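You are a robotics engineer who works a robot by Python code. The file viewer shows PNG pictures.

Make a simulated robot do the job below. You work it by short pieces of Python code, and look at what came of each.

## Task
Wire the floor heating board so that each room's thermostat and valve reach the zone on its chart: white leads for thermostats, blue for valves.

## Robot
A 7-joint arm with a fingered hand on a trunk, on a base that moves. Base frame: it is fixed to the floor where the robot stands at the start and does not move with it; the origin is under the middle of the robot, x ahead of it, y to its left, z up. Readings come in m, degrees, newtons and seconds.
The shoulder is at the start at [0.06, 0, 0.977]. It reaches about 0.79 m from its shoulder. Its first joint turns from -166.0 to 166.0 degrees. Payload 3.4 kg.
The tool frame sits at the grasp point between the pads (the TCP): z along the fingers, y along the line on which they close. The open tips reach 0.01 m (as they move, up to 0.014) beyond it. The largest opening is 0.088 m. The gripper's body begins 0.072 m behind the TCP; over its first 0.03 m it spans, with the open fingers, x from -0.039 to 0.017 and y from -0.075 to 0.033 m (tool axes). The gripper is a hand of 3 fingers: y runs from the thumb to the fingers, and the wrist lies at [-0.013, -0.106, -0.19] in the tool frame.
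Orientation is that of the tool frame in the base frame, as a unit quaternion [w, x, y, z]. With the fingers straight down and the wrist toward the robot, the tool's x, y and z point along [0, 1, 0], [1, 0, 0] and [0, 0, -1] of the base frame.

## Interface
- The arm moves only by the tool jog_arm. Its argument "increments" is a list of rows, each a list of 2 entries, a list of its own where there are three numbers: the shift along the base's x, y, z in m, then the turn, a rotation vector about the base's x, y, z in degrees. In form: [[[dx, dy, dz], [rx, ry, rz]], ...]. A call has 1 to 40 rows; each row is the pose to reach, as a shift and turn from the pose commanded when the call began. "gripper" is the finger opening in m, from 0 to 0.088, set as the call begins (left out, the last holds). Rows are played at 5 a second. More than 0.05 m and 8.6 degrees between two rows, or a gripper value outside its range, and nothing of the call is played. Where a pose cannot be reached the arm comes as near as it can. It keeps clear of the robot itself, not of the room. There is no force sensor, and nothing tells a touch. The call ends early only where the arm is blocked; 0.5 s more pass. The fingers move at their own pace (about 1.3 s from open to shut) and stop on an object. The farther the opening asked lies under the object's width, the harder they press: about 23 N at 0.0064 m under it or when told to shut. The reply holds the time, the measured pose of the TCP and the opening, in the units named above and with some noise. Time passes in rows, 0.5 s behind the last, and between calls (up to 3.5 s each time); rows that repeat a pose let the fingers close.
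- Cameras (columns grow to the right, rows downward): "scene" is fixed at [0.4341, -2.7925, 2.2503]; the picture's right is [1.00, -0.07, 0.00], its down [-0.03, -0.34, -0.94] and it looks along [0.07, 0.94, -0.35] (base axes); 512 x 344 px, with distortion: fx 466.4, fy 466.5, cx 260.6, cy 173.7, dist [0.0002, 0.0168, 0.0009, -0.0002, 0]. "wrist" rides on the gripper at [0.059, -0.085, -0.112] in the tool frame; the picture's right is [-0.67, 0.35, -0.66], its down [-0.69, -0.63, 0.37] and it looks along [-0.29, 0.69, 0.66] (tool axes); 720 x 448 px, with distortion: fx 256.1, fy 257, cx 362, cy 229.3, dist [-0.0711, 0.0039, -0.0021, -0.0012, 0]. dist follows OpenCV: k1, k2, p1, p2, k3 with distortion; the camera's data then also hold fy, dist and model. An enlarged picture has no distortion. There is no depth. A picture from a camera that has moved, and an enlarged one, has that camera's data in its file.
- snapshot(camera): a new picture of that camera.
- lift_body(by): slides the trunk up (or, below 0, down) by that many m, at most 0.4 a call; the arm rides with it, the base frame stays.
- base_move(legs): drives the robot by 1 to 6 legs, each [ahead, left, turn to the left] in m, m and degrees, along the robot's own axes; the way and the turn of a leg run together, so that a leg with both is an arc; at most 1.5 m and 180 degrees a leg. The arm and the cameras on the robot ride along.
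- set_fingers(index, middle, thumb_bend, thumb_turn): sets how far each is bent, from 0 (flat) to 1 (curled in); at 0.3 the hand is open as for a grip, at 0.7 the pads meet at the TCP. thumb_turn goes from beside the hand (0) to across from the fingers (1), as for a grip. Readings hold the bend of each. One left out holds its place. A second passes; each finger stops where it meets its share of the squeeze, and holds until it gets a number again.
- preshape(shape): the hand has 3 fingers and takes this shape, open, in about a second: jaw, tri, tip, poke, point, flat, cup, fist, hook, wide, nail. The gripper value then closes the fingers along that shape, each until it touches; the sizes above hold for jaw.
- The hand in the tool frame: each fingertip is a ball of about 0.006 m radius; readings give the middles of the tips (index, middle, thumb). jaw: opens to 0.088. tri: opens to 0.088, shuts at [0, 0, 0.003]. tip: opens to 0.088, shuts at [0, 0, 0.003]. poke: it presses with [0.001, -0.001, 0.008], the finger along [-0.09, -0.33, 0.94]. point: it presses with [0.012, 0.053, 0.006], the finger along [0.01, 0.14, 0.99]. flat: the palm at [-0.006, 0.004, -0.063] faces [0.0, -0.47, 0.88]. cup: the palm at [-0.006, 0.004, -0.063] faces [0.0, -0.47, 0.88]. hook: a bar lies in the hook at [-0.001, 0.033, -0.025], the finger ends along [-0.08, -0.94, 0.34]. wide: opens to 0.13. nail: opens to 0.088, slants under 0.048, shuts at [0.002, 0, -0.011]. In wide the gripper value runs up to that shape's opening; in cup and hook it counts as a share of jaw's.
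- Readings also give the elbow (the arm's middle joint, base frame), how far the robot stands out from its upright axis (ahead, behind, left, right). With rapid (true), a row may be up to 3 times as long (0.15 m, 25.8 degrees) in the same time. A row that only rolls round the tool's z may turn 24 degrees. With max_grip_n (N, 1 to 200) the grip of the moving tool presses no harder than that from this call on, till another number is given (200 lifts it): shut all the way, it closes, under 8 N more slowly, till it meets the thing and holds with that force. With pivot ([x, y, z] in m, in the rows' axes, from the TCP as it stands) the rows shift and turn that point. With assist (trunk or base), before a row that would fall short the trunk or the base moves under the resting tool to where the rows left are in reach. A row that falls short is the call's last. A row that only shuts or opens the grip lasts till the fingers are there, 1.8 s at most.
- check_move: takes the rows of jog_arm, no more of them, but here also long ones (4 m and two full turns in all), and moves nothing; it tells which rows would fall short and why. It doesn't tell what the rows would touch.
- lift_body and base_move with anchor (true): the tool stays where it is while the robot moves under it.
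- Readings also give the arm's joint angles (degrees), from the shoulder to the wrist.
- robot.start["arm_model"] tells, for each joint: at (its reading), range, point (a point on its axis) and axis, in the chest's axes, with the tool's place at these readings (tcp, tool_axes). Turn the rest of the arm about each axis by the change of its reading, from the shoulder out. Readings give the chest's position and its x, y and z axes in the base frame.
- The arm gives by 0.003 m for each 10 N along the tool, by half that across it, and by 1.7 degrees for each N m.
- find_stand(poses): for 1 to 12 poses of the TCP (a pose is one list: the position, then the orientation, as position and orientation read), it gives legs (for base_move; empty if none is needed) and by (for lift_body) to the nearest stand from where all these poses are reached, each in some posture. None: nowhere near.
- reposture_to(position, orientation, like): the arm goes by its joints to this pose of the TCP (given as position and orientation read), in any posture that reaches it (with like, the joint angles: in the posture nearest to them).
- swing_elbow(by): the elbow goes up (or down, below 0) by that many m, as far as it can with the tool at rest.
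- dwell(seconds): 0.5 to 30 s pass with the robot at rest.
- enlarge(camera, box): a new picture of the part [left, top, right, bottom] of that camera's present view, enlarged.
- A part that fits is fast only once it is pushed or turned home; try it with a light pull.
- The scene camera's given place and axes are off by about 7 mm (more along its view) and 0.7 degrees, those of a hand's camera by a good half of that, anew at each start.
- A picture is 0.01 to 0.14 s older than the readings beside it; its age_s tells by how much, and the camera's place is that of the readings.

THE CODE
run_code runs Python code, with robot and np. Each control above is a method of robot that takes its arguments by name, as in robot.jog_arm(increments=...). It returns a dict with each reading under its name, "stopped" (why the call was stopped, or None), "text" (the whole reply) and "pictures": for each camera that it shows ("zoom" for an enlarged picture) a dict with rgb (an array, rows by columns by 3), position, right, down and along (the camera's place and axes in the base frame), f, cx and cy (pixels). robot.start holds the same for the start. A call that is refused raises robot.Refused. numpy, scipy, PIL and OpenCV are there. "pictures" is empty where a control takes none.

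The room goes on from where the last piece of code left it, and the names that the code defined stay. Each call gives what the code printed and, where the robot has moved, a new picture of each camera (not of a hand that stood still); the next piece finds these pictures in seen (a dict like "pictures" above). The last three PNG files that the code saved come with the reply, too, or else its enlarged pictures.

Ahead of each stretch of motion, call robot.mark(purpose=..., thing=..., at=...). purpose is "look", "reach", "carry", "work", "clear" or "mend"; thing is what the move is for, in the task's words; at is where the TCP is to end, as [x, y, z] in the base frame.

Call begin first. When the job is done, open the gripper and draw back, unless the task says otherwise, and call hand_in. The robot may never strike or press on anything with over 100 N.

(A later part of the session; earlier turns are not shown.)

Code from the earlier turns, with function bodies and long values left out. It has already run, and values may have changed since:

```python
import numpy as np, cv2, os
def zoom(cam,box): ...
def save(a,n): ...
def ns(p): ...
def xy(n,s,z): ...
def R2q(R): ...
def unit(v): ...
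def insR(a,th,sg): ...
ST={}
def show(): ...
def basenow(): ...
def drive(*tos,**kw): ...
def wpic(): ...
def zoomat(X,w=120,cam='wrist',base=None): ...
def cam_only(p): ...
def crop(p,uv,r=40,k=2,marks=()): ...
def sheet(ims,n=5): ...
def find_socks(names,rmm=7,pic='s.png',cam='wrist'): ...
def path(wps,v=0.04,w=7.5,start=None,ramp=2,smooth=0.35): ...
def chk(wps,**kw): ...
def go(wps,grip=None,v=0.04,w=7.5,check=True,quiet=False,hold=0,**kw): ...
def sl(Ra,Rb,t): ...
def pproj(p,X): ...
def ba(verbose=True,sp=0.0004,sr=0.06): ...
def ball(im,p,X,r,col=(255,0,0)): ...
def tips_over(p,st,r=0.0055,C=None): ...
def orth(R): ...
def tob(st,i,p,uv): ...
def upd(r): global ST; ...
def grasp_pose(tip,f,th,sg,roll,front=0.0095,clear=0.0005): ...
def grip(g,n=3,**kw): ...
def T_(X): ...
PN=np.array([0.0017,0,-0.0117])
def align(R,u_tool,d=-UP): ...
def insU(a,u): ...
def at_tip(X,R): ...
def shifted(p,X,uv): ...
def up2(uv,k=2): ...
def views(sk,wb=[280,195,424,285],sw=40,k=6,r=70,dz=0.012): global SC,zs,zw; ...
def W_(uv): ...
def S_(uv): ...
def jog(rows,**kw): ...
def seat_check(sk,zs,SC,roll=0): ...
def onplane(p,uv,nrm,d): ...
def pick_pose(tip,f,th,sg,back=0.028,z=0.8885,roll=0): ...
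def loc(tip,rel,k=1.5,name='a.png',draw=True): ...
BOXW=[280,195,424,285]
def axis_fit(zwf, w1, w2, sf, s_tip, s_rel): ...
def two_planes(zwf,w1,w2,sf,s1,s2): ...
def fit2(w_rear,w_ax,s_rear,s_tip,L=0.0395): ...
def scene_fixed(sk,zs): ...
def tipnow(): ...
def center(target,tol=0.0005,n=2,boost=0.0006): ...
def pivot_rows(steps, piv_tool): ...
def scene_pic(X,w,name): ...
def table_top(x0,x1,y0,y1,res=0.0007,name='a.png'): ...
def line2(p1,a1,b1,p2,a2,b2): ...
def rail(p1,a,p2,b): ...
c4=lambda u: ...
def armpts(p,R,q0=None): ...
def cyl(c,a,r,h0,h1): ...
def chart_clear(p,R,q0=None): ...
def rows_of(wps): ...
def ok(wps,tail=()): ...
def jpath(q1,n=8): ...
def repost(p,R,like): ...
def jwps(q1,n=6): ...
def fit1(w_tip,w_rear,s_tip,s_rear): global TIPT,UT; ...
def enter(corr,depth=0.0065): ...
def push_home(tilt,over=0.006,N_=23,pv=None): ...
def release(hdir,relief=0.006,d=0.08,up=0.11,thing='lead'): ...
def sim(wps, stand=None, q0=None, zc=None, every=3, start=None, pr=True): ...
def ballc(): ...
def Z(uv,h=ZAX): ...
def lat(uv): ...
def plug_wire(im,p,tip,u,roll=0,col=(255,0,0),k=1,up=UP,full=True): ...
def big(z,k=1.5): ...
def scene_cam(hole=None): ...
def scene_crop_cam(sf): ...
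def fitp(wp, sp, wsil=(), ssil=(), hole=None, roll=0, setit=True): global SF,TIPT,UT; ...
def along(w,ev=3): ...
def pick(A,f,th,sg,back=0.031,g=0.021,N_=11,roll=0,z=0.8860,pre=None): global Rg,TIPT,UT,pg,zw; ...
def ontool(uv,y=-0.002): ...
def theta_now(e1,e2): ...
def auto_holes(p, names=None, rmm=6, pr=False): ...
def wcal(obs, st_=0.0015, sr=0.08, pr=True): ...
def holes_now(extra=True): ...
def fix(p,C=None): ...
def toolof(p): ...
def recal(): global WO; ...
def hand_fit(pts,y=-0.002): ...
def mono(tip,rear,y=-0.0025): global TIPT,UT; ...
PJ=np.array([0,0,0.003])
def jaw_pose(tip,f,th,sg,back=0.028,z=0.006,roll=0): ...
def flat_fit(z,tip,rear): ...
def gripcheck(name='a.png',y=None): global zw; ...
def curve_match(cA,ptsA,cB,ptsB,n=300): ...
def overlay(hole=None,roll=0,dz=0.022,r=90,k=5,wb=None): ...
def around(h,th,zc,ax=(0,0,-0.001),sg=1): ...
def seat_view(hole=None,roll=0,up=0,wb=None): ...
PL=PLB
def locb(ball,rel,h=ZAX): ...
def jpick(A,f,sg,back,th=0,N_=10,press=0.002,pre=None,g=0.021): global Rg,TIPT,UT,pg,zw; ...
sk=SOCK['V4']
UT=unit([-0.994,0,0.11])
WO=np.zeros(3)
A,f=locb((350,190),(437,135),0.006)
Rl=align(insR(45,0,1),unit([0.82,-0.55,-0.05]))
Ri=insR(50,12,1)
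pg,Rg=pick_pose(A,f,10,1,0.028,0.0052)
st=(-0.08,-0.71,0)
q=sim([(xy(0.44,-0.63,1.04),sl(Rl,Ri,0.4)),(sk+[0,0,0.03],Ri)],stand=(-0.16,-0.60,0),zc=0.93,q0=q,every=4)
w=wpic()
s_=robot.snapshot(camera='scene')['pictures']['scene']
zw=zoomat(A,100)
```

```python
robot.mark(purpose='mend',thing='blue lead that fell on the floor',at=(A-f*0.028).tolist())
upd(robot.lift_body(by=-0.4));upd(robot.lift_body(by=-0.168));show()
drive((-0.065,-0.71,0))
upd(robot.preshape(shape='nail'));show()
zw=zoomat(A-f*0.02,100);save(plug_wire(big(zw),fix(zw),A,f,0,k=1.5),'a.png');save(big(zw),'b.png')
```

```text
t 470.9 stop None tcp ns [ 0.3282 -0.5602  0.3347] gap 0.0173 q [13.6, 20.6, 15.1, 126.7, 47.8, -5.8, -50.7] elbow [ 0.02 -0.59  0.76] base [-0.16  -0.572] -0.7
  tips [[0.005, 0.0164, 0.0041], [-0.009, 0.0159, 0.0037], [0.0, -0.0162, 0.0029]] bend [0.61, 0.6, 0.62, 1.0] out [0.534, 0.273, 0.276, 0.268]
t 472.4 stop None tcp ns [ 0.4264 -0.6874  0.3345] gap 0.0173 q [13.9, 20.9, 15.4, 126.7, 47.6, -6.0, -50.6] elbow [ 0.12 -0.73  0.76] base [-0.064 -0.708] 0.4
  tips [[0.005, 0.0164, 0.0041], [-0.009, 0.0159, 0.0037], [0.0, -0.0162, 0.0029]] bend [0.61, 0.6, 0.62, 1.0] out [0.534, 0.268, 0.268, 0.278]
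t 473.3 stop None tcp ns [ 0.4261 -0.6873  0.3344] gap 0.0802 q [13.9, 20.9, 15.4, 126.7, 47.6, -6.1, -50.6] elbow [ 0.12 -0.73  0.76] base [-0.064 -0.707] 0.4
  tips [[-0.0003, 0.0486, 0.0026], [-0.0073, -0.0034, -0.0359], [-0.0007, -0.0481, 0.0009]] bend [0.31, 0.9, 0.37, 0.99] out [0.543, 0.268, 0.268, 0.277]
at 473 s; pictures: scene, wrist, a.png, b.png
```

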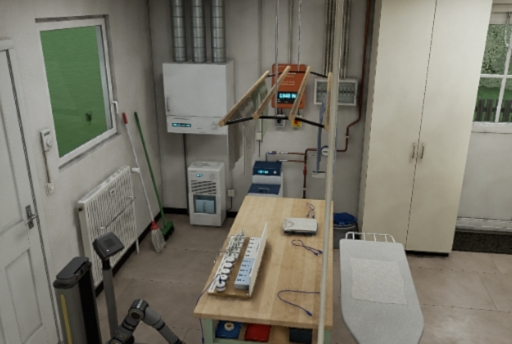

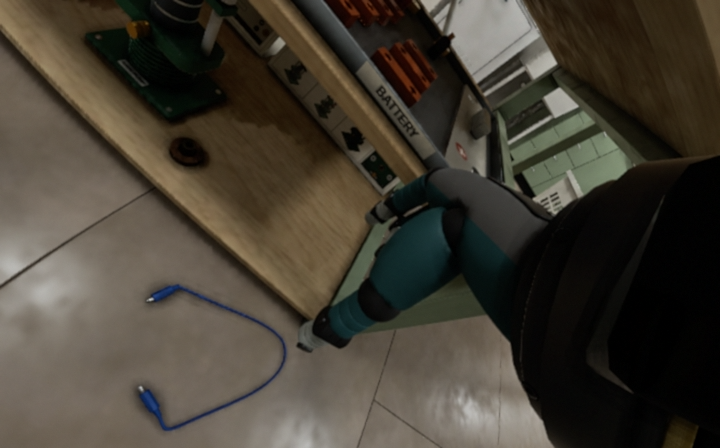

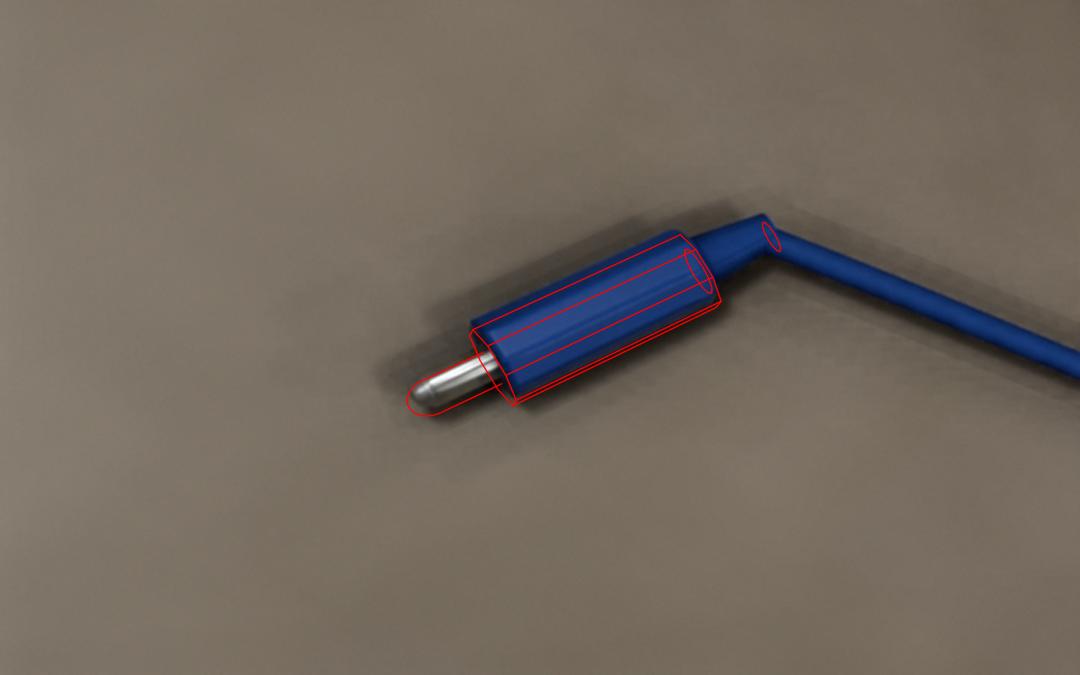

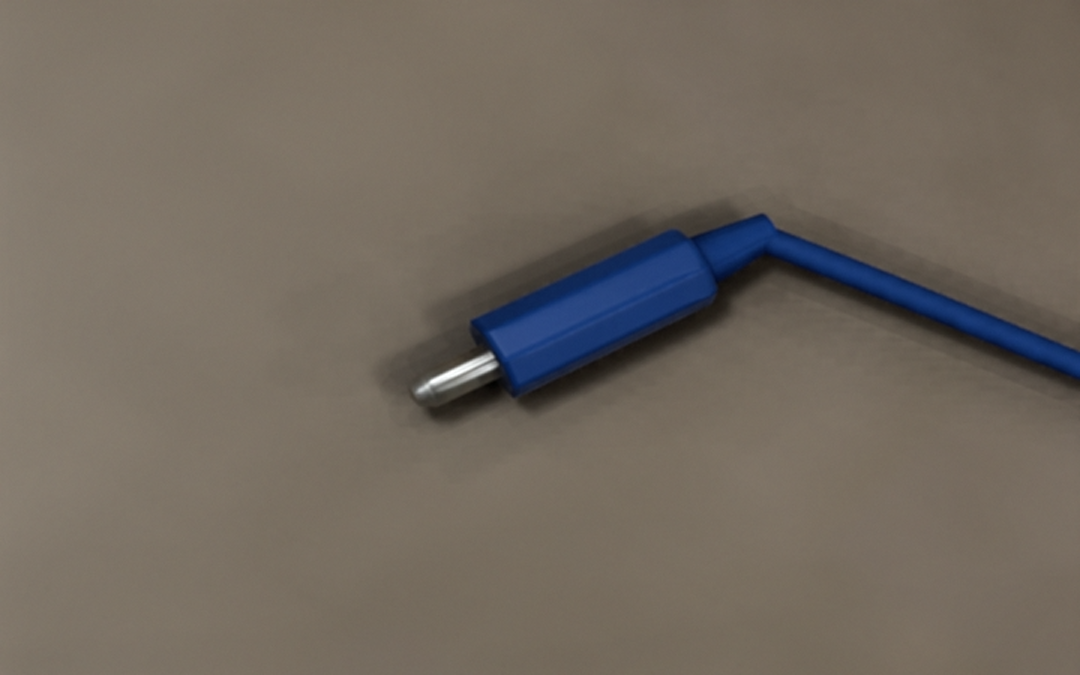

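```python
A,f=locb((427,393),(768,228),h=0.006)
pg,Rg=pick_pose(A,f,12,1,0.028,0.0050)
print(ns(pg))
w_=[(xy(0.42,-0.64,0.17),sl(ST['R'],Rg,0.7)),(pg+[0,0,0.05],Rg),(pg+[0,0,0.016],Rg)]
sim(w_);print(ok(w_+[(pg,Rg)]))
go(w_,grip=0.021)
zw=zoom('wrist',[250,205,394,295]);save(plug_wire(big(zw),fix(zw),A,f,0,k=1.5),'a.png');save(big(zw),'b.png')
```

```text
tip [ 0.394  -0.5993  0.006 ] len 46.2 f [-0.9461  0.3239  0.    ]
[ 0.4198 -0.6081 -0.0068]
0 [ 19.  23.  21. 126.  43.  -6. -50.] err 0.000 elb [ 0.12 -0.74  0.76] wr [ 0.32 -0.7   0.52]
3 [ 39.  42.  38. 120.  20.  -3. -56.] err 0.000 elb [ 0.16 -0.81  0.71] wr [ 0.34 -0.73  0.47]
6 [ 40.  65.  38. 104.   5.   9. -70.] err 0.000 elb [ 0.2  -0.85  0.62] wr [ 0.37 -0.74  0.38]
9 [ 31.  90.  38.  75.  -4.  27. -84.] err 0.000 elb [ 0.23 -0.82  0.5 ] wr [ 0.42 -0.73  0.27]
12 [ 22. 111.  40.  44.  -6.  41. -93.] err 0.000 elb [ 0.22 -0.77  0.42] wr [ 0.43 -0.73  0.19]
(True, 'every row is in reach')
t 477.5 stop None tcp ns [ 0.4195 -0.6089  0.0077] gap 0.0203 q [22.7, 110.8, 40.9, 44.7, -7.1, 40.6, -92.9] elbow [ 0.22 -0.78  0.42] base [-0.064 -0.707] 0.4
  tips [[0.0015, 0.0165, -0.0096], [-0.0074, -0.0026, -0.0393], [0.0018, -0.0173, -0.0126]] bend [0.71, 0.93, 0.5, 1.0] out [0.549, 0.268, 0.268, 0.277]
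  err mm [-0.3 -0.8 -1.6] deg [-0.01  0.22  0.11] rows 13
at 477 s; pictures: scene, wrist, a.png, b.png
```

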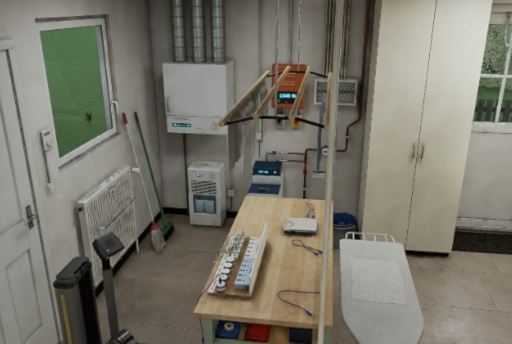

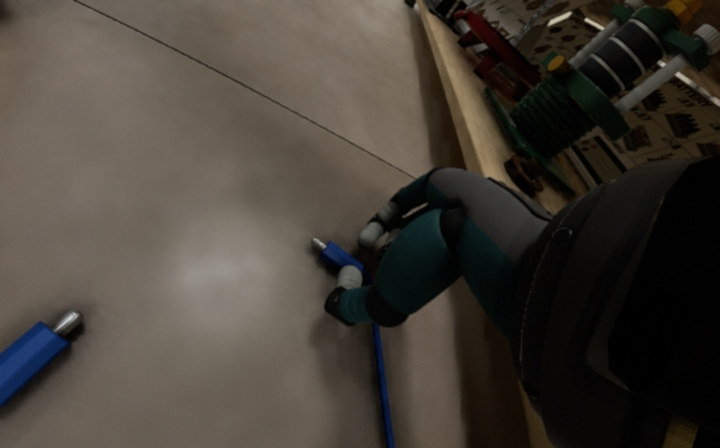

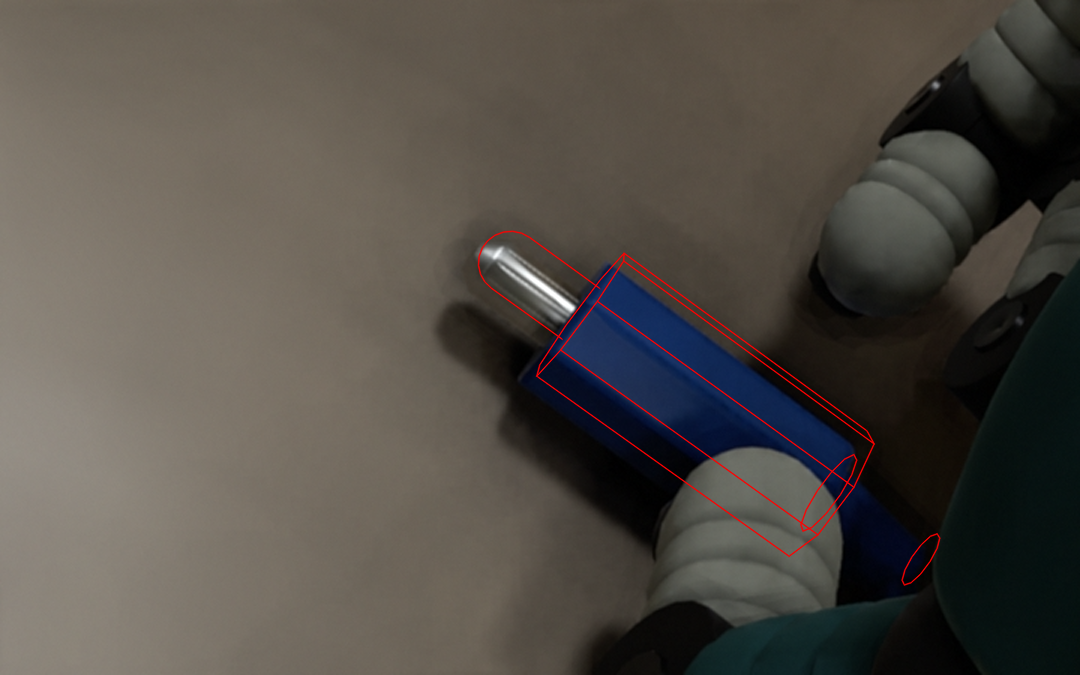

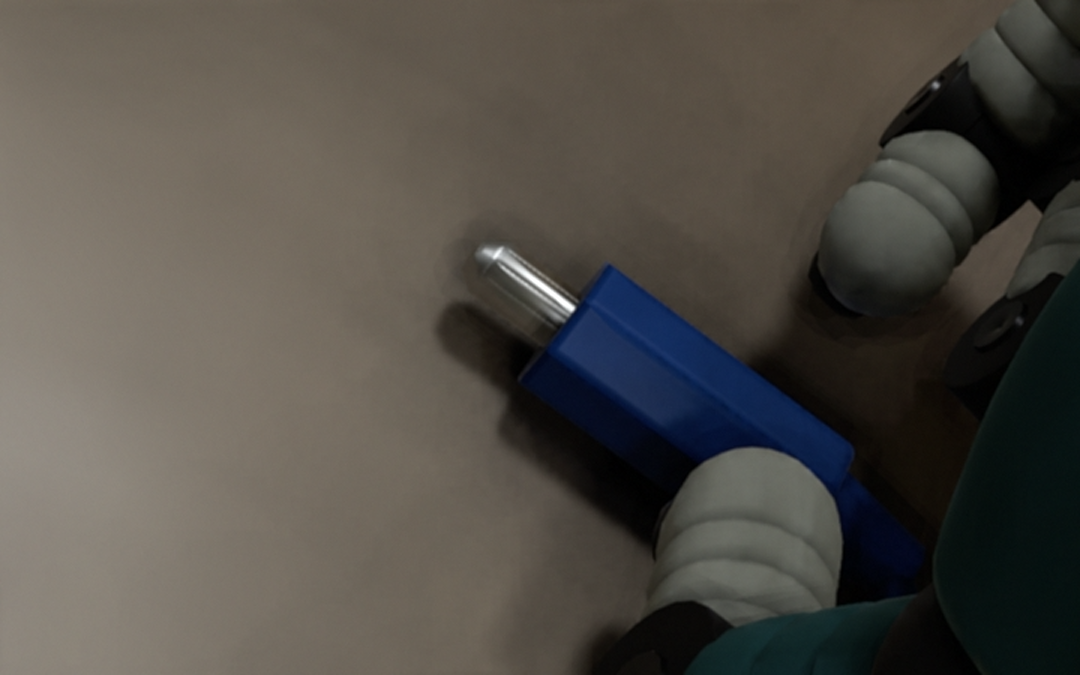

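```python
A,f=locb((496,272),(907,572),h=0.006)
pick(A,f,12,1,back=0.028,g=0.021,N_=8,z=0.0046)
save(plug_wire(big(zw),fix(zw),A,f,0,k=1.5),'c.png')
```

```text
tip [ 0.3931 -0.6007  0.006 ] len 45.6 f [-0.9437  0.3309  0.    ]
t 478.4 stop None tcp ns [ 0.4176 -0.6091 -0.0047] gap 0.0207 q [21.2, 114.4, 41.9, 39.6, -6.7, 41.6, -94.6] elbow [ 0.22 -0.77  0.4 ] base [-0.064 -0.707] 0.4
  tips [[0.0023, 0.0158, -0.0114], [-0.0074, -0.0026, -0.0393], [0.0018, -0.0173, -0.0126]] bend [0.71, 0.93, 0.5, 1.0] out [0.546, 0.268, 0.268, 0.277]
  err mm [-1.1  0.6  2.5] deg [ 0.14 -0.14  0.2 ] rows 2
pinch z 0.00714590354493338
t 479.3 stop None tcp ns [ 0.4207 -0.6089 -0.004 ] gap 0.0118 q [21.2, 114.3, 41.9, 39.5, -6.7, 41.6, -94.6] elbow [ 0.22 -0.77  0.4 ] base [-0.064 -0.707] 0.4
  tips [[0.0026, 0.0099, -0.0104], [-0.0074, -0.0026, -0.0393], [0.003, -0.0134, -0.0121]] bend [0.74, 0.93, 0.5, 1.0] out [0.547, 0.268, 0.268, 0.277]
pinch z 0.007813969298687742
at 479 s; pictures: scene, wrist, a.png, b.png, c.png
```

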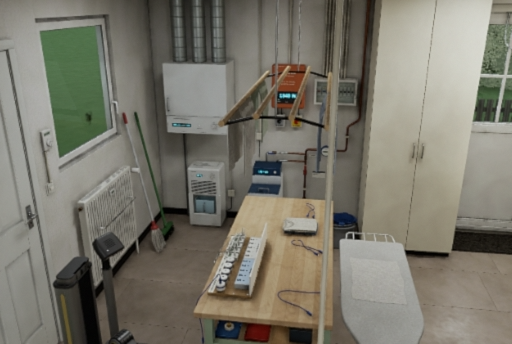

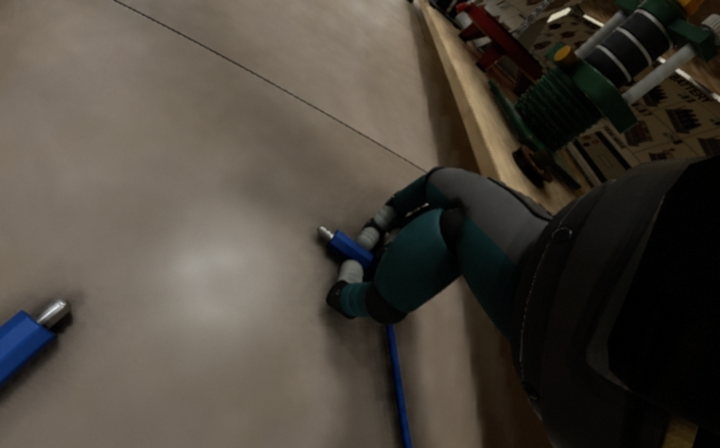

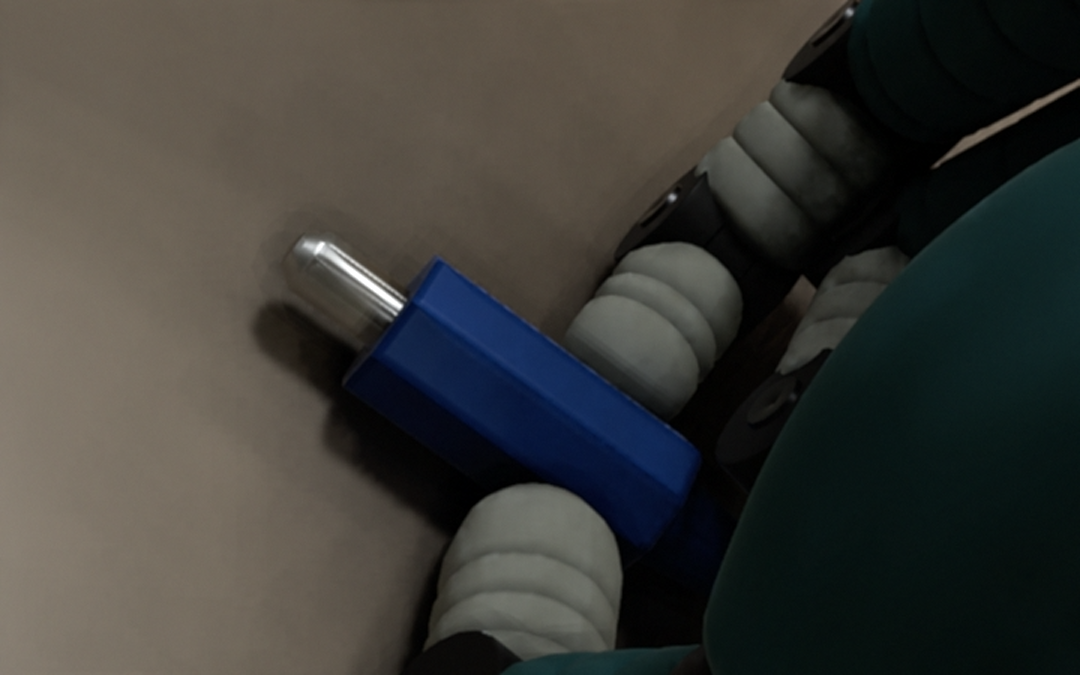

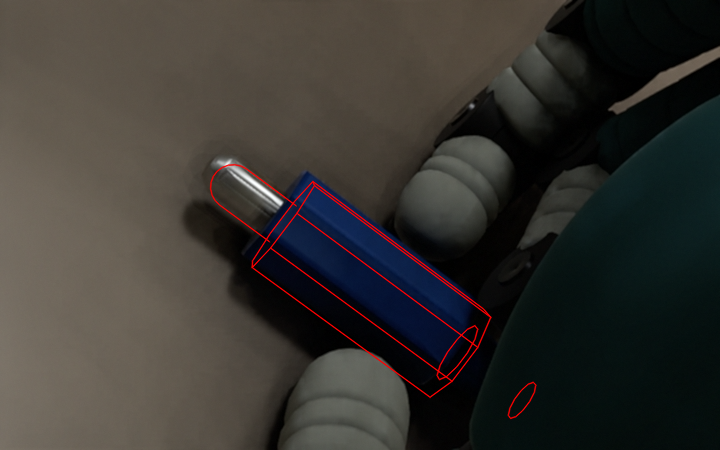

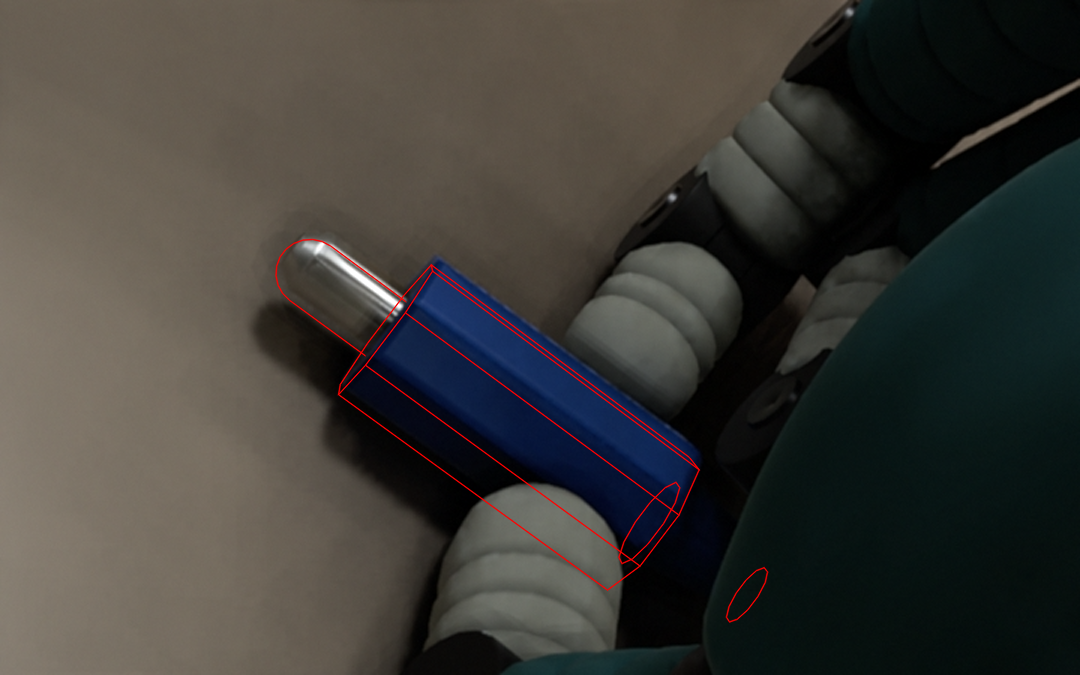

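```python
mono((293,252),(664,512),y=-0.0018)
im=big(zw);save(plug_wire(im,fix(zw),tipnow(),ST['R']@UT,10,k=1.5),'a.png')
Rl=align(insR(45,0,1),unit([0.82,-0.55,-0.05]))
w_=[(ST['p']+[0,0,0.012],Rg),(xy(0.43,-0.63,0.15),sl(Rg,Rl,0.15)),(xy(0.43,-0.66,0.32),sl(Rg,Rl,0.55)),(xy(0.42,-0.68,0.58),Rl)]
qe=sim(w_);print(ok(w_),len(path(w_)))
Ri=insU(50,UT);ph=at_tip(sk+[0,0,0.012],Ri);print(ns(ph))
for st,zc in [((-0.16,-0.60,0),0.93),((-0.12,-0.55,0),0.93),((-0.12,-0.6,0),1.0)]:
    print(st,zc);sim([(xy(0.43,-0.59,1.05),sl(Rl,Ri,0.4)),(ph+[0,0,0.04],Ri),(ph,Ri)],stand=st,q0=qe,zc=zc)
```

```text
tip tool [28.8  2.1 -0.7] u [0.9042 0.141  0.4031] pinch [  4.6  -1.7 -11.5]
0 [ 23. 111.  41.  44.  -7.  40. -93.] err 0.000 elb [ 0.22 -0.77  0.41] wr [ 0.43 -0.73  0.19]
3 [ 36.  85.  40.  86.  -8.  16. -88.] err 0.000 elb [ 0.22 -0.84  0.53] wr [ 0.4  -0.73  0.3 ]
6 [ 44.  65.  43. 114.  -7. -11. -86.] err 0.000 elb [ 0.19 -0.86  0.62] wr [ 0.33 -0.72  0.38]
9 [ 47.  54.  46. 132.  -4. -40. -87.] err 0.000 elb [ 0.17 -0.85  0.67] wr [ 0.27 -0.69  0.42]
12 [ 46.  45.  52. 143.   3. -67. -89.] err 0.000 elb [ 0.15 -0.83  0.7 ] wr [ 0.23 -0.66  0.45]
15 [ 44.  35.  60. 147.  12. -87. -93.] err 0.000 elb [ 0.14 -0.8   0.73] wr [ 0.21 -0.63  0.48]
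18 [ 45.  26.  68. 145.  20. -98. -96.] err 0.000 elb [ 0.11 -0.77  0.76] wr [ 0.22 -0.61  0.52]
19 [ 46.  24.  69. 144.  21. -99. -97.] err 0.000 elb [ 0.1  -0.77  0.76] wr [ 0.22 -0.61  0.52]
(False, 'would fall short: row 15, 16, 17 (row 15: joint 4 at its end (1 is at the shoulder); short by 0.012 m and 2.0 degrees; another posture of the arm reac') 20
[ 0.557  -0.6405  0.9759]
(-0.16, -0.6, 0) 0.93
0 [ 49.  21.  72. 143.  23. -93. -97.] err 0.000 elb [-0.01 -0.66  1.17] wr [ 0.13 -0.51  0.93]
3 [  67.    8.   85.  123.   36.  -52. -106.] err 0.000 elb [-0.05 -0.62  1.19] wr [ 0.2  -0.52  1.04]
6 [  40.   30.   61.   90.   63.  -36. -158.] err 0.000 elb [ 0.03 -0.67  1.15] wr [ 0.32 -0.55  1.1 ]
9 [  27.   41.   50.   71.   88.  -35. -172.] err 0.011 elb [ 0.08 -0.66  1.11] wr [ 0.38 -0.57  1.09]
10 [  25.   40.   45.   73.   88.  -33. -172.] err 0.009 elb [ 0.08 -0.66  1.11] wr [ 0.38 -0.57  1.08]
(-0.12, -0.55, 0) 0.93
0 [ 52.  19.  74. 144.  23. -93. -95.] err 0.000 elb [ 0.03 -0.6   1.17] wr [ 0.17 -0.46  0.93]
3 [  98.   24.  113.  132.   30.  -53. -116.] err 0.000 elb [-0.04 -0.65  1.17] wr [ 0.21 -0.52  1.05]
6 [  56.   18.   63.  102.   58.  -23. -146.] err 0.000 elb [ 0.02 -0.61  1.17] wr [ 0.32 -0.56  1.1 ]
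9 [  41.   32.   52.   86.   88.  -27. -172.] err 0.008 elb [ 0.08 -0.63  1.14] wr [ 0.38 -0.57  1.09]
10 [  37.   30.   46.   87.   86.  -24. -172.] err 0.006 elb [ 0.08 -0.62  1.14] wr [ 0.38 -0.57  1.08]
(-0.12, -0.6, 0) 1.0
0 [ 48.  23.  71. 143.  22. -94. -97.] err 0.000 elb [ 0.04 -0.66  1.24] wr [ 0.17 -0.51  1.  ]
3 [  58.   16.   77.  130.   32.  -59. -109.] err 0.000 elb [ 0.01 -0.65  1.25] wr [ 0.23 -0.53  1.07]
6 [  40.   33.   57.   98.   57.  -36. -152.] err 0.000 elb [ 0.08 -0.68  1.21] wr [ 0.35 -0.57  1.11]
9 [  34.   40.   51.   93.   62.  -35. -161.] err 0.000 elb [ 0.11 -0.68  1.19] wr [ 0.38 -0.57  1.08]
at 479 s; pictures: scene, wrist, a.png
```

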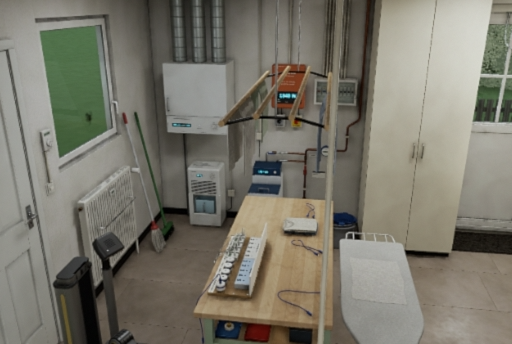

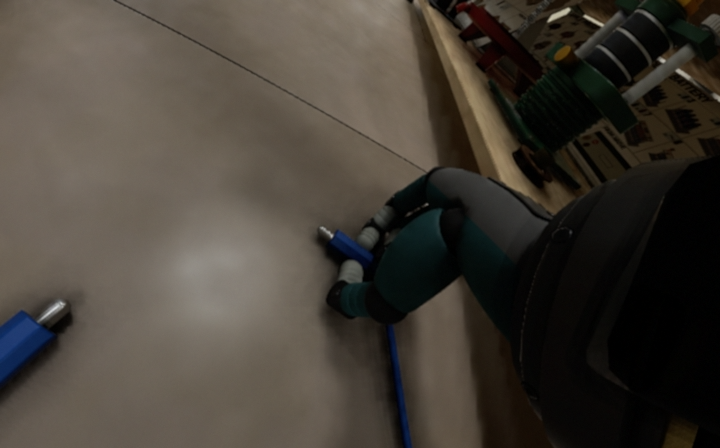

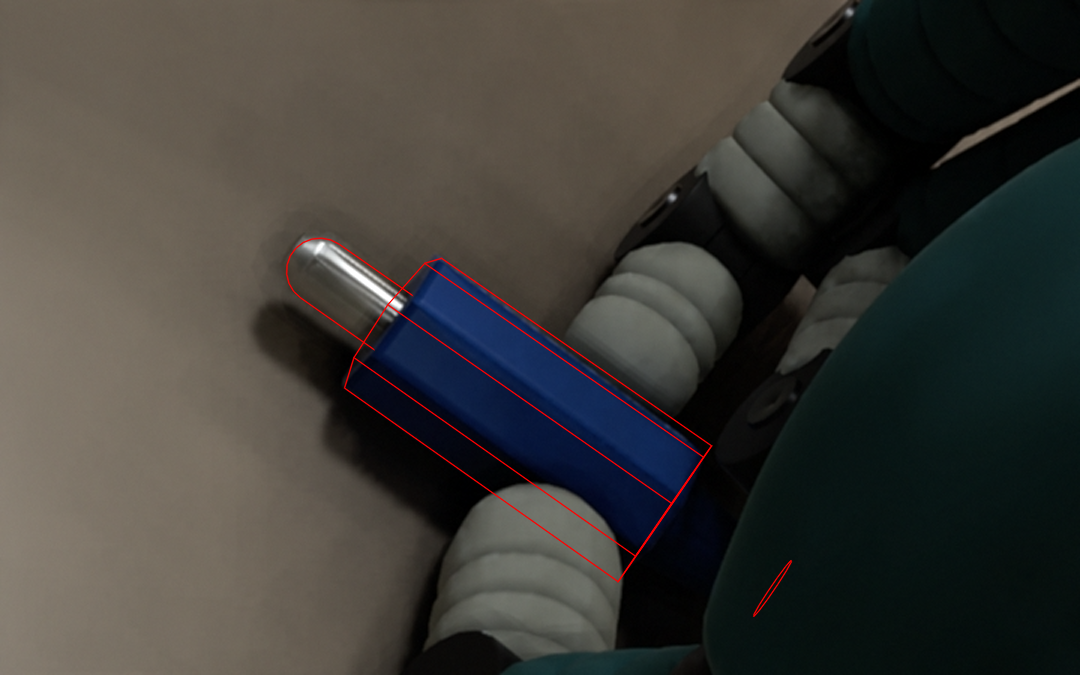

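```python
UT=ST['R'].T@f;TIPT=ST['R'].T@(A-ST['p'])+np.array([0,0,-0.0005]);print(TIPT,UT,TIPT-UT*0.028)
w_=[(ST['p']+[0,0,0.012],Rg),(xy(0.43,-0.63,0.15),sl(Rg,Rl,0.15)),(xy(0.44,-0.65,0.30),sl(Rg,Rl,0.5)),(xy(0.45,-0.65,0.52),sl(Rg,Rl,0.85))]
qe=sim(w_);print(ok(w_),len(path(w_)))
for h in (35,45):
  Ri=insU(h,UT);ph=at_tip(sk+[0,0,0.012],Ri);print(h,ns(ph))
  for st,zc in [((-0.13,-0.60,0),0.93),((-0.13,-0.6,0),1.02)]:
    print(st,zc);sim([(xy(0.43,-0.58,1.05),sl(w_[-1][1],Ri,0.4)),(ph+[0,0,0.04],Ri),(ph,Ri)],stand=st,q0=qe,zc=zc)
```

```text
[ 0.0302 -0.0014 -0.0044] [0.9791 0.0005 0.2033] [ 0.0028 -0.0014 -0.0101]
0 [ 23. 111.  41.  44.  -7.  40. -93.] err 0.000 elb [ 0.22 -0.77  0.41] wr [ 0.43 -0.73  0.19]
3 [ 36.  86.  40.  86.  -8.  16. -88.] err 0.000 elb [ 0.22 -0.84  0.53] wr [ 0.4  -0.73  0.3 ]
6 [ 44.  66.  43. 113.  -7. -10. -86.] err 0.000 elb [ 0.19 -0.86  0.62] wr [ 0.34 -0.72  0.38]
9 [ 45.  54.  46. 130.  -3. -39. -87.] err 0.000 elb [ 0.17 -0.85  0.67] wr [ 0.28 -0.69  0.42]
12 [ 43.  43.  53. 140.   7. -63. -89.] err 0.000 elb [ 0.16 -0.82  0.71] wr [ 0.24 -0.65  0.46]
15 [ 41.  30.  62. 142.  20. -78. -92.] err 0.000 elb [ 0.13 -0.78  0.75] wr [ 0.23 -0.62  0.51]
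17 [ 41.  26.  65. 141.  23. -81. -94.] err 0.000 elb [ 0.11 -0.77  0.76] wr [ 0.24 -0.61  0.52]
(True, 'every row is in reach') 18
35 [ 0.5571 -0.6369  0.9785]
(-0.13, -0.6, 0) 0.93
0 [ 45.  22.  68. 141.  25. -77. -93.] err 0.000 elb [ 0.03 -0.65  1.17] wr [ 0.17 -0.5   0.93]
3 [ 54. -19.  63. 133.  22. -35. -68.] err 0.000 elb [-0.09 -0.52  1.18] wr [ 0.19 -0.53  1.04]
6 [  58.   13.   66.  111.   18.  -24. -104.] err 0.000 elb [-0.01 -0.64  1.18] wr [ 0.28 -0.59  1.08]
9 [  45.   31.   54.   97.   17.  -20. -123.] err 0.000 elb [ 0.06 -0.69  1.14] wr [ 0.35 -0.62  1.04]
10 [  45.   33.   54.   98.   15.  -22. -122.] err 0.000 elb [ 0.06 -0.69  1.14] wr [ 0.35 -0.62  1.03]
(-0.13, -0.6, 0) 1.02
0 [ 45.  23.  67. 140.  23. -76. -94.] err 0.000 elb [ 0.03 -0.66  1.26] wr [ 0.18 -0.51  1.02]
3 [  55.   21.   65.  125.   13.  -46. -101.] err 0.000 elb [ 0.02 -0.67  1.26] wr [ 0.25 -0.57  1.08]
6 [  43.   39.   51.  101.    7.  -29. -118.] err 0.000 elb [ 0.08 -0.7   1.21] wr [ 0.35 -0.62  1.07]
8 [  42.   45.   50.  101.    3.  -34. -118.] err 0.000 elb [ 0.1  -0.71  1.19] wr [ 0.35 -0.62  1.03]
45 [ 0.5561 -0.6385  0.9785]
(-0.13, -0.6, 0) 0.93
0 [ 44.  22.  68. 141.  26. -77. -93.] err 0.000 elb [ 0.03 -0.65  1.17] wr [ 0.17 -0.5   0.93]
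3 [ 55. -19.  66. 132.  29. -35. -73.] err 0.000 elb [-0.09 -0.52  1.18] wr [ 0.19 -0.52  1.04]
6 [  58.   18.   72.  109.   39.  -33. -127.] err 0.000 elb [ 0.01 -0.66  1.17] wr [ 0.29 -0.56  1.08]
9 [  42.   34.   57.   96.   40.  -32. -145.] err 0.000 elb [ 0.07 -0.69  1.13] wr [ 0.35 -0.58  1.04]
10 [  42.   36.   58.   97.   37.  -34. -143.] err 0.000 elb [ 0.08 -0.69  1.13] wr [ 0.35 -0.58  1.03]
(-0.13, -0.6, 0) 1.02
0 [ 44.  23.  67. 140.  24. -76. -94.] err 0.000 elb [ 0.03 -0.66  1.25] wr [ 0.18 -0.51  1.02]
3 [  50.   22.   64.  124.   24.  -50. -109.] err 0.000 elb [ 0.03 -0.66  1.26] wr [ 0.25 -0.55  1.08]
6 [  36.   39.   49.   99.   26.  -38. -132.] err 0.000 elb [ 0.09 -0.69  1.21] wr [ 0.35 -0.58  1.07]
8 [  36.   45.   48.  100.   21.  -42. -129.] err 0.000 elb [ 0.11 -0.7   1.19] wr [ 0.35 -0.58  1.03]
at 479 s; pictures: scene, wrist
```

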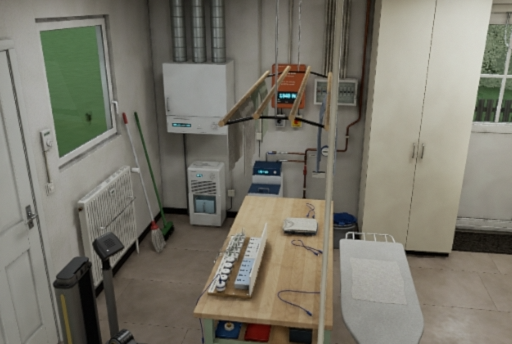

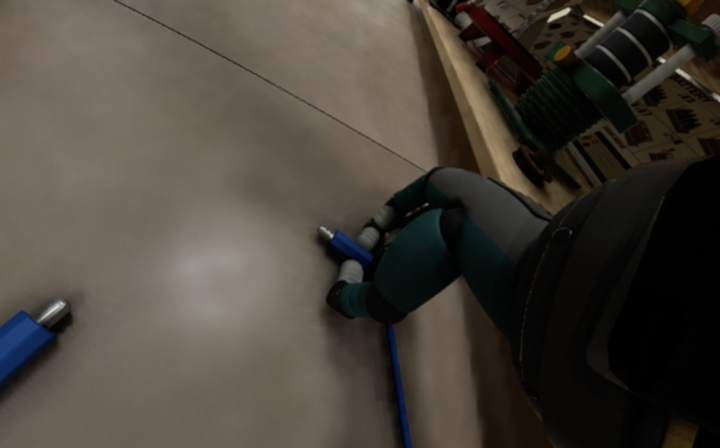

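```python
robot.mark(purpose='carry',thing='blue lead plug to valve 4 (KITCHEN) socket',at=(sk+[0,0,0.03]).tolist())
def gpic(box=None):
    z=zoom('wrist',BOXW if box is None else box);ST['p'],ST['R']=toolof(z);im=z['rgb'].astype(float);g=np.clip(100/max(im.mean(),1),1,2.5)
    return plug_wire(np.clip(im*g,0,255).astype(np.uint8),fix(z),tipnow(),ST['R']@UT,0)
go(w_);g1=gpic()
assert ST['finger_gap']>0.009 and not ST['stopped']
drive((-0.13,-0.60,0));upd(robot.lift_body(by=0.4));show();g2=gpic()
save(np.hstack([g1,g2]),'c.png')
assert ST['finger_gap']>0.009
Ri=insU(45,UT);ph=at_tip(sk+[0,0,0.012],Ri)
go([(xy(0.42,-0.58,1.04),sl(ST['R'],Ri,0.4)),(ph+[0,0,0.045],Ri),(ph,Ri)])
recal();overlay(wb=BOXW)
```

```text
t 483.6 stop None tcp ns [ 0.4464 -0.6477  0.5169] gap 0.0061 q [44.3, 29.1, 69.0, 141.7, 22.4, -83.3, -96.0] elbow [ 0.12 -0.78  0.76] base [-0.064 -0.707] 0.4
  tips [[0.0028, 0.0084, -0.0101], [-0.0075, -0.0021, -0.0474], [0.002, -0.0129, -0.0115]] bend [0.74, 0.99, 0.5, 1.0] out [0.521, 0.268, 0.268, 0.277]
  err mm [-3.6  2.3 -3.1] deg [0.16 0.09 0.13] rows 18
Traceback (most recent call last):
  File "code201", line 6, in <module>
    assert ST['finger_gap']>0.009 and not ST['stopped']
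           ^^^^^^^^^^^^^^^^^^^^^^^^^^^^^^^^^^^^^^^^^^^^
AssertionError
at 484 s; pictures: scene, wrist, 1037_zoom.png
```

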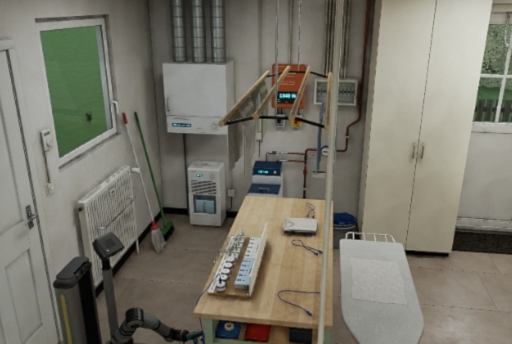

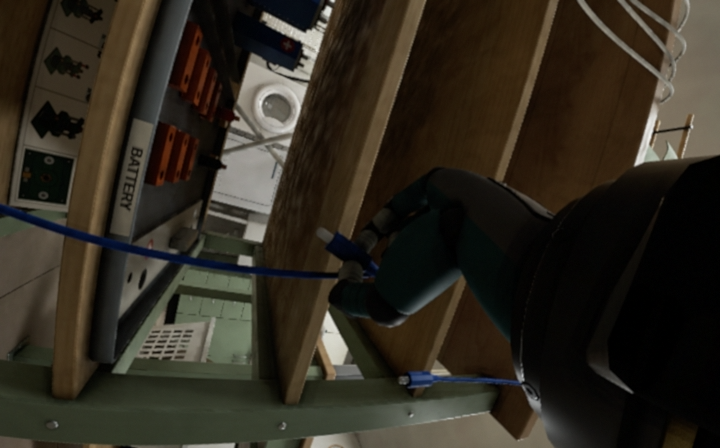

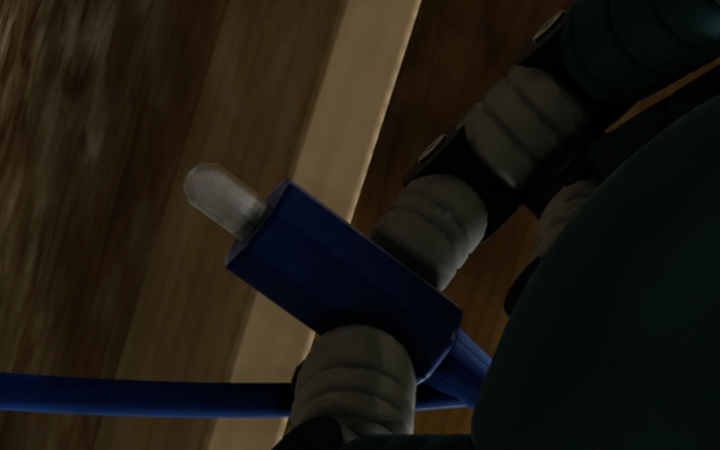

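```python
def tipd(): t=np.array(ST['fingertips']);return (t[0,1]-t[2,1])*1e3
drive((-0.13,-0.60,0));g2=gpic()
save(np.hstack([g1,g2]),'c.png')
assert tipd()>17
upd(robot.lift_body(by=0.4));show();g2=gpic()
save(np.hstack([g1,g2]),'c.png')
assert tipd()>17
Ri=insU(45,UT);ph=at_tip(sk+[0,0,0.012],Ri)
go([(xy(0.42,-0.58,1.04),sl(ST['R'],Ri,0.4)),(ph+[0,0,0.045],Ri),(ph,Ri)])
recal();overlay(wb=BOXW)
```

```text
t 488.5 stop None tcp ns [ 0.3826 -0.5459  0.5168] gap 0.0062 q [44.2, 29.2, 68.9, 141.7, 22.3, -83.4, -96.0] elbow [ 0.05 -0.67  0.75] base [-0.125 -0.601] -0.3
  tips [[0.0028, 0.0084, -0.0101], [-0.0075, -0.0021, -0.0474], [0.002, -0.0129, -0.0115]] bend [0.74, 0.99, 0.5, 1.0] out [0.522, 0.265, 0.279, 0.259]
t 494.3 stop None tcp ns [ 0.382  -0.5451  0.9155] gap 0.0062 q [44.3, 29.3, 69.0, 141.8, 22.3, -83.5, -96.0] elbow [ 0.05 -0.67  1.15] base [-0.124 -0.602] -0.3
  tips [[0.0028, 0.0084, -0.0101], [-0.0075, -0.0021, -0.0474], [0.002, -0.0129, -0.0115]] bend [0.74, 0.99, 0.5, 1.0] out [0.521, 0.265, 0.279, 0.259]
t 498.3 stop None tcp ns [ 0.5555 -0.6382  0.98  ] gap 0.0056 q [44.1, 36.7, 60.6, 97.9, 36.5, -35.0, -144.3] elbow [ 0.08 -0.69  1.13] base [-0.124 -0.602] -0.3
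  tips [[0.0028, 0.0084, -0.0101], [-0.0074, -0.0016, -0.0453], [0.002, -0.0129, -0.0115]] bend [0.74, 0.98, 0.5, 1.0] out [0.694, 0.265, 0.279, 0.259]
  err mm [-0.6  0.3  1.5] deg [-0.08 -0.13  0.13] rows 11
WO [0. 0. 0.] 1
sock in wrist pic [139.8791 145.0719] in scene pic [456.2446 690.5408]
tip-sock [-0.6  0.2 13.5] u [ 0.0024 -0.0008 -1.    ]
at 499 s; pictures: scene, wrist, c.png, a.png, b.png
```

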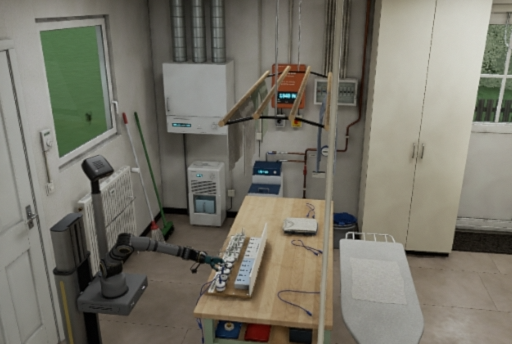

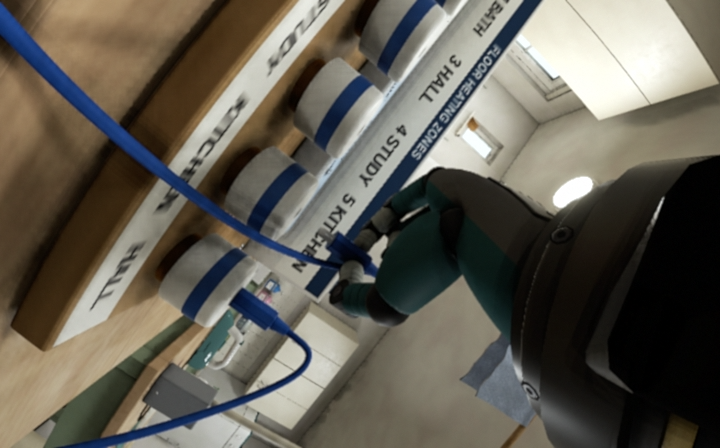

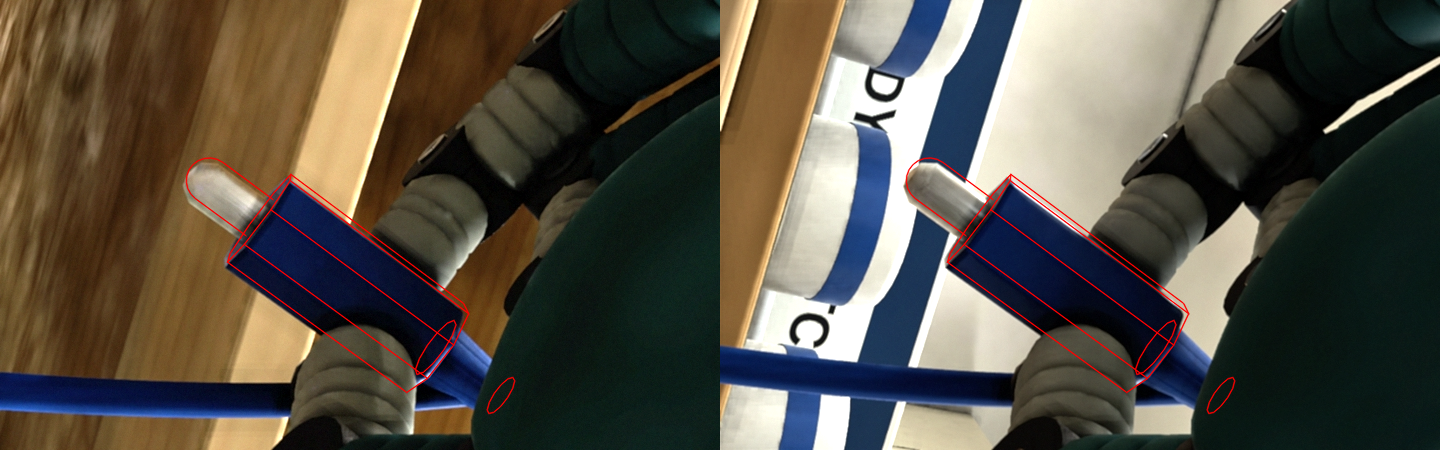

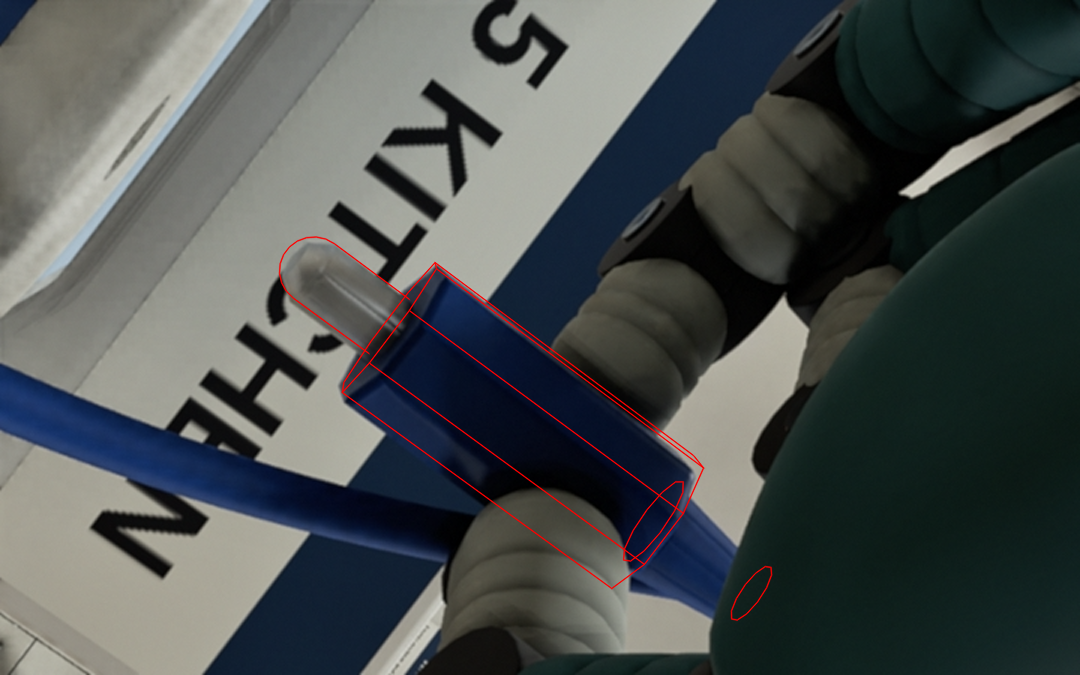

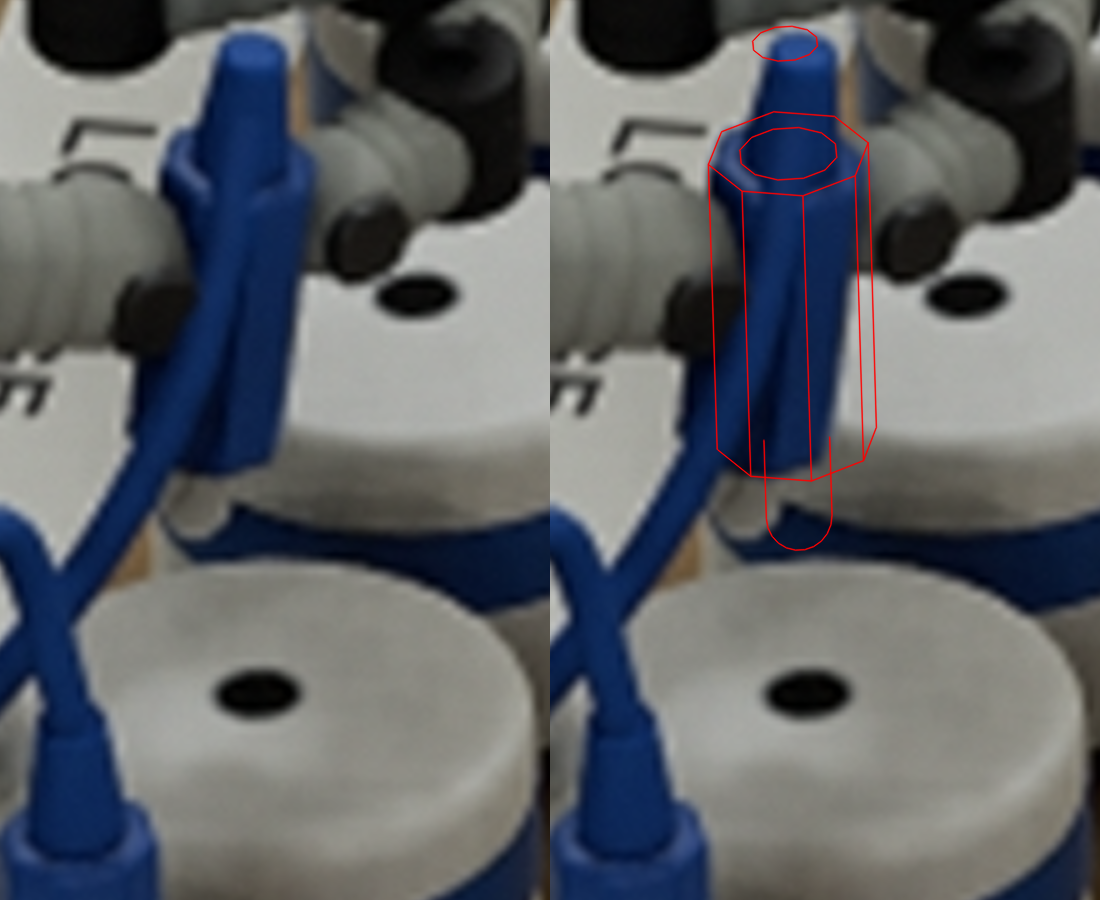

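```python
T,u=fitp(dict(ball=(312,274),front=(392,335),rear=(655,525)),dict(ball=(396,507),rear=(438,163),rel=(457,49)),hole=(458,693))
```

```text
res [ 0.  -1.2  0.6  0.3 -0.7  1.5  0.3  0.2 -0.2 -1.2  0.8 -0.  -0.9]
u ns [-0.1374  0.0101 -0.9905] u tool [ 0.9912 -0.0904  0.0968] th 5.6 tip tool [30.5 -4.5 -7.7] tip-sock [-5.1  0.3 13.8] sd [0.22 0.11 0.16]
at 499 s; pictures: a.png, b.png
```

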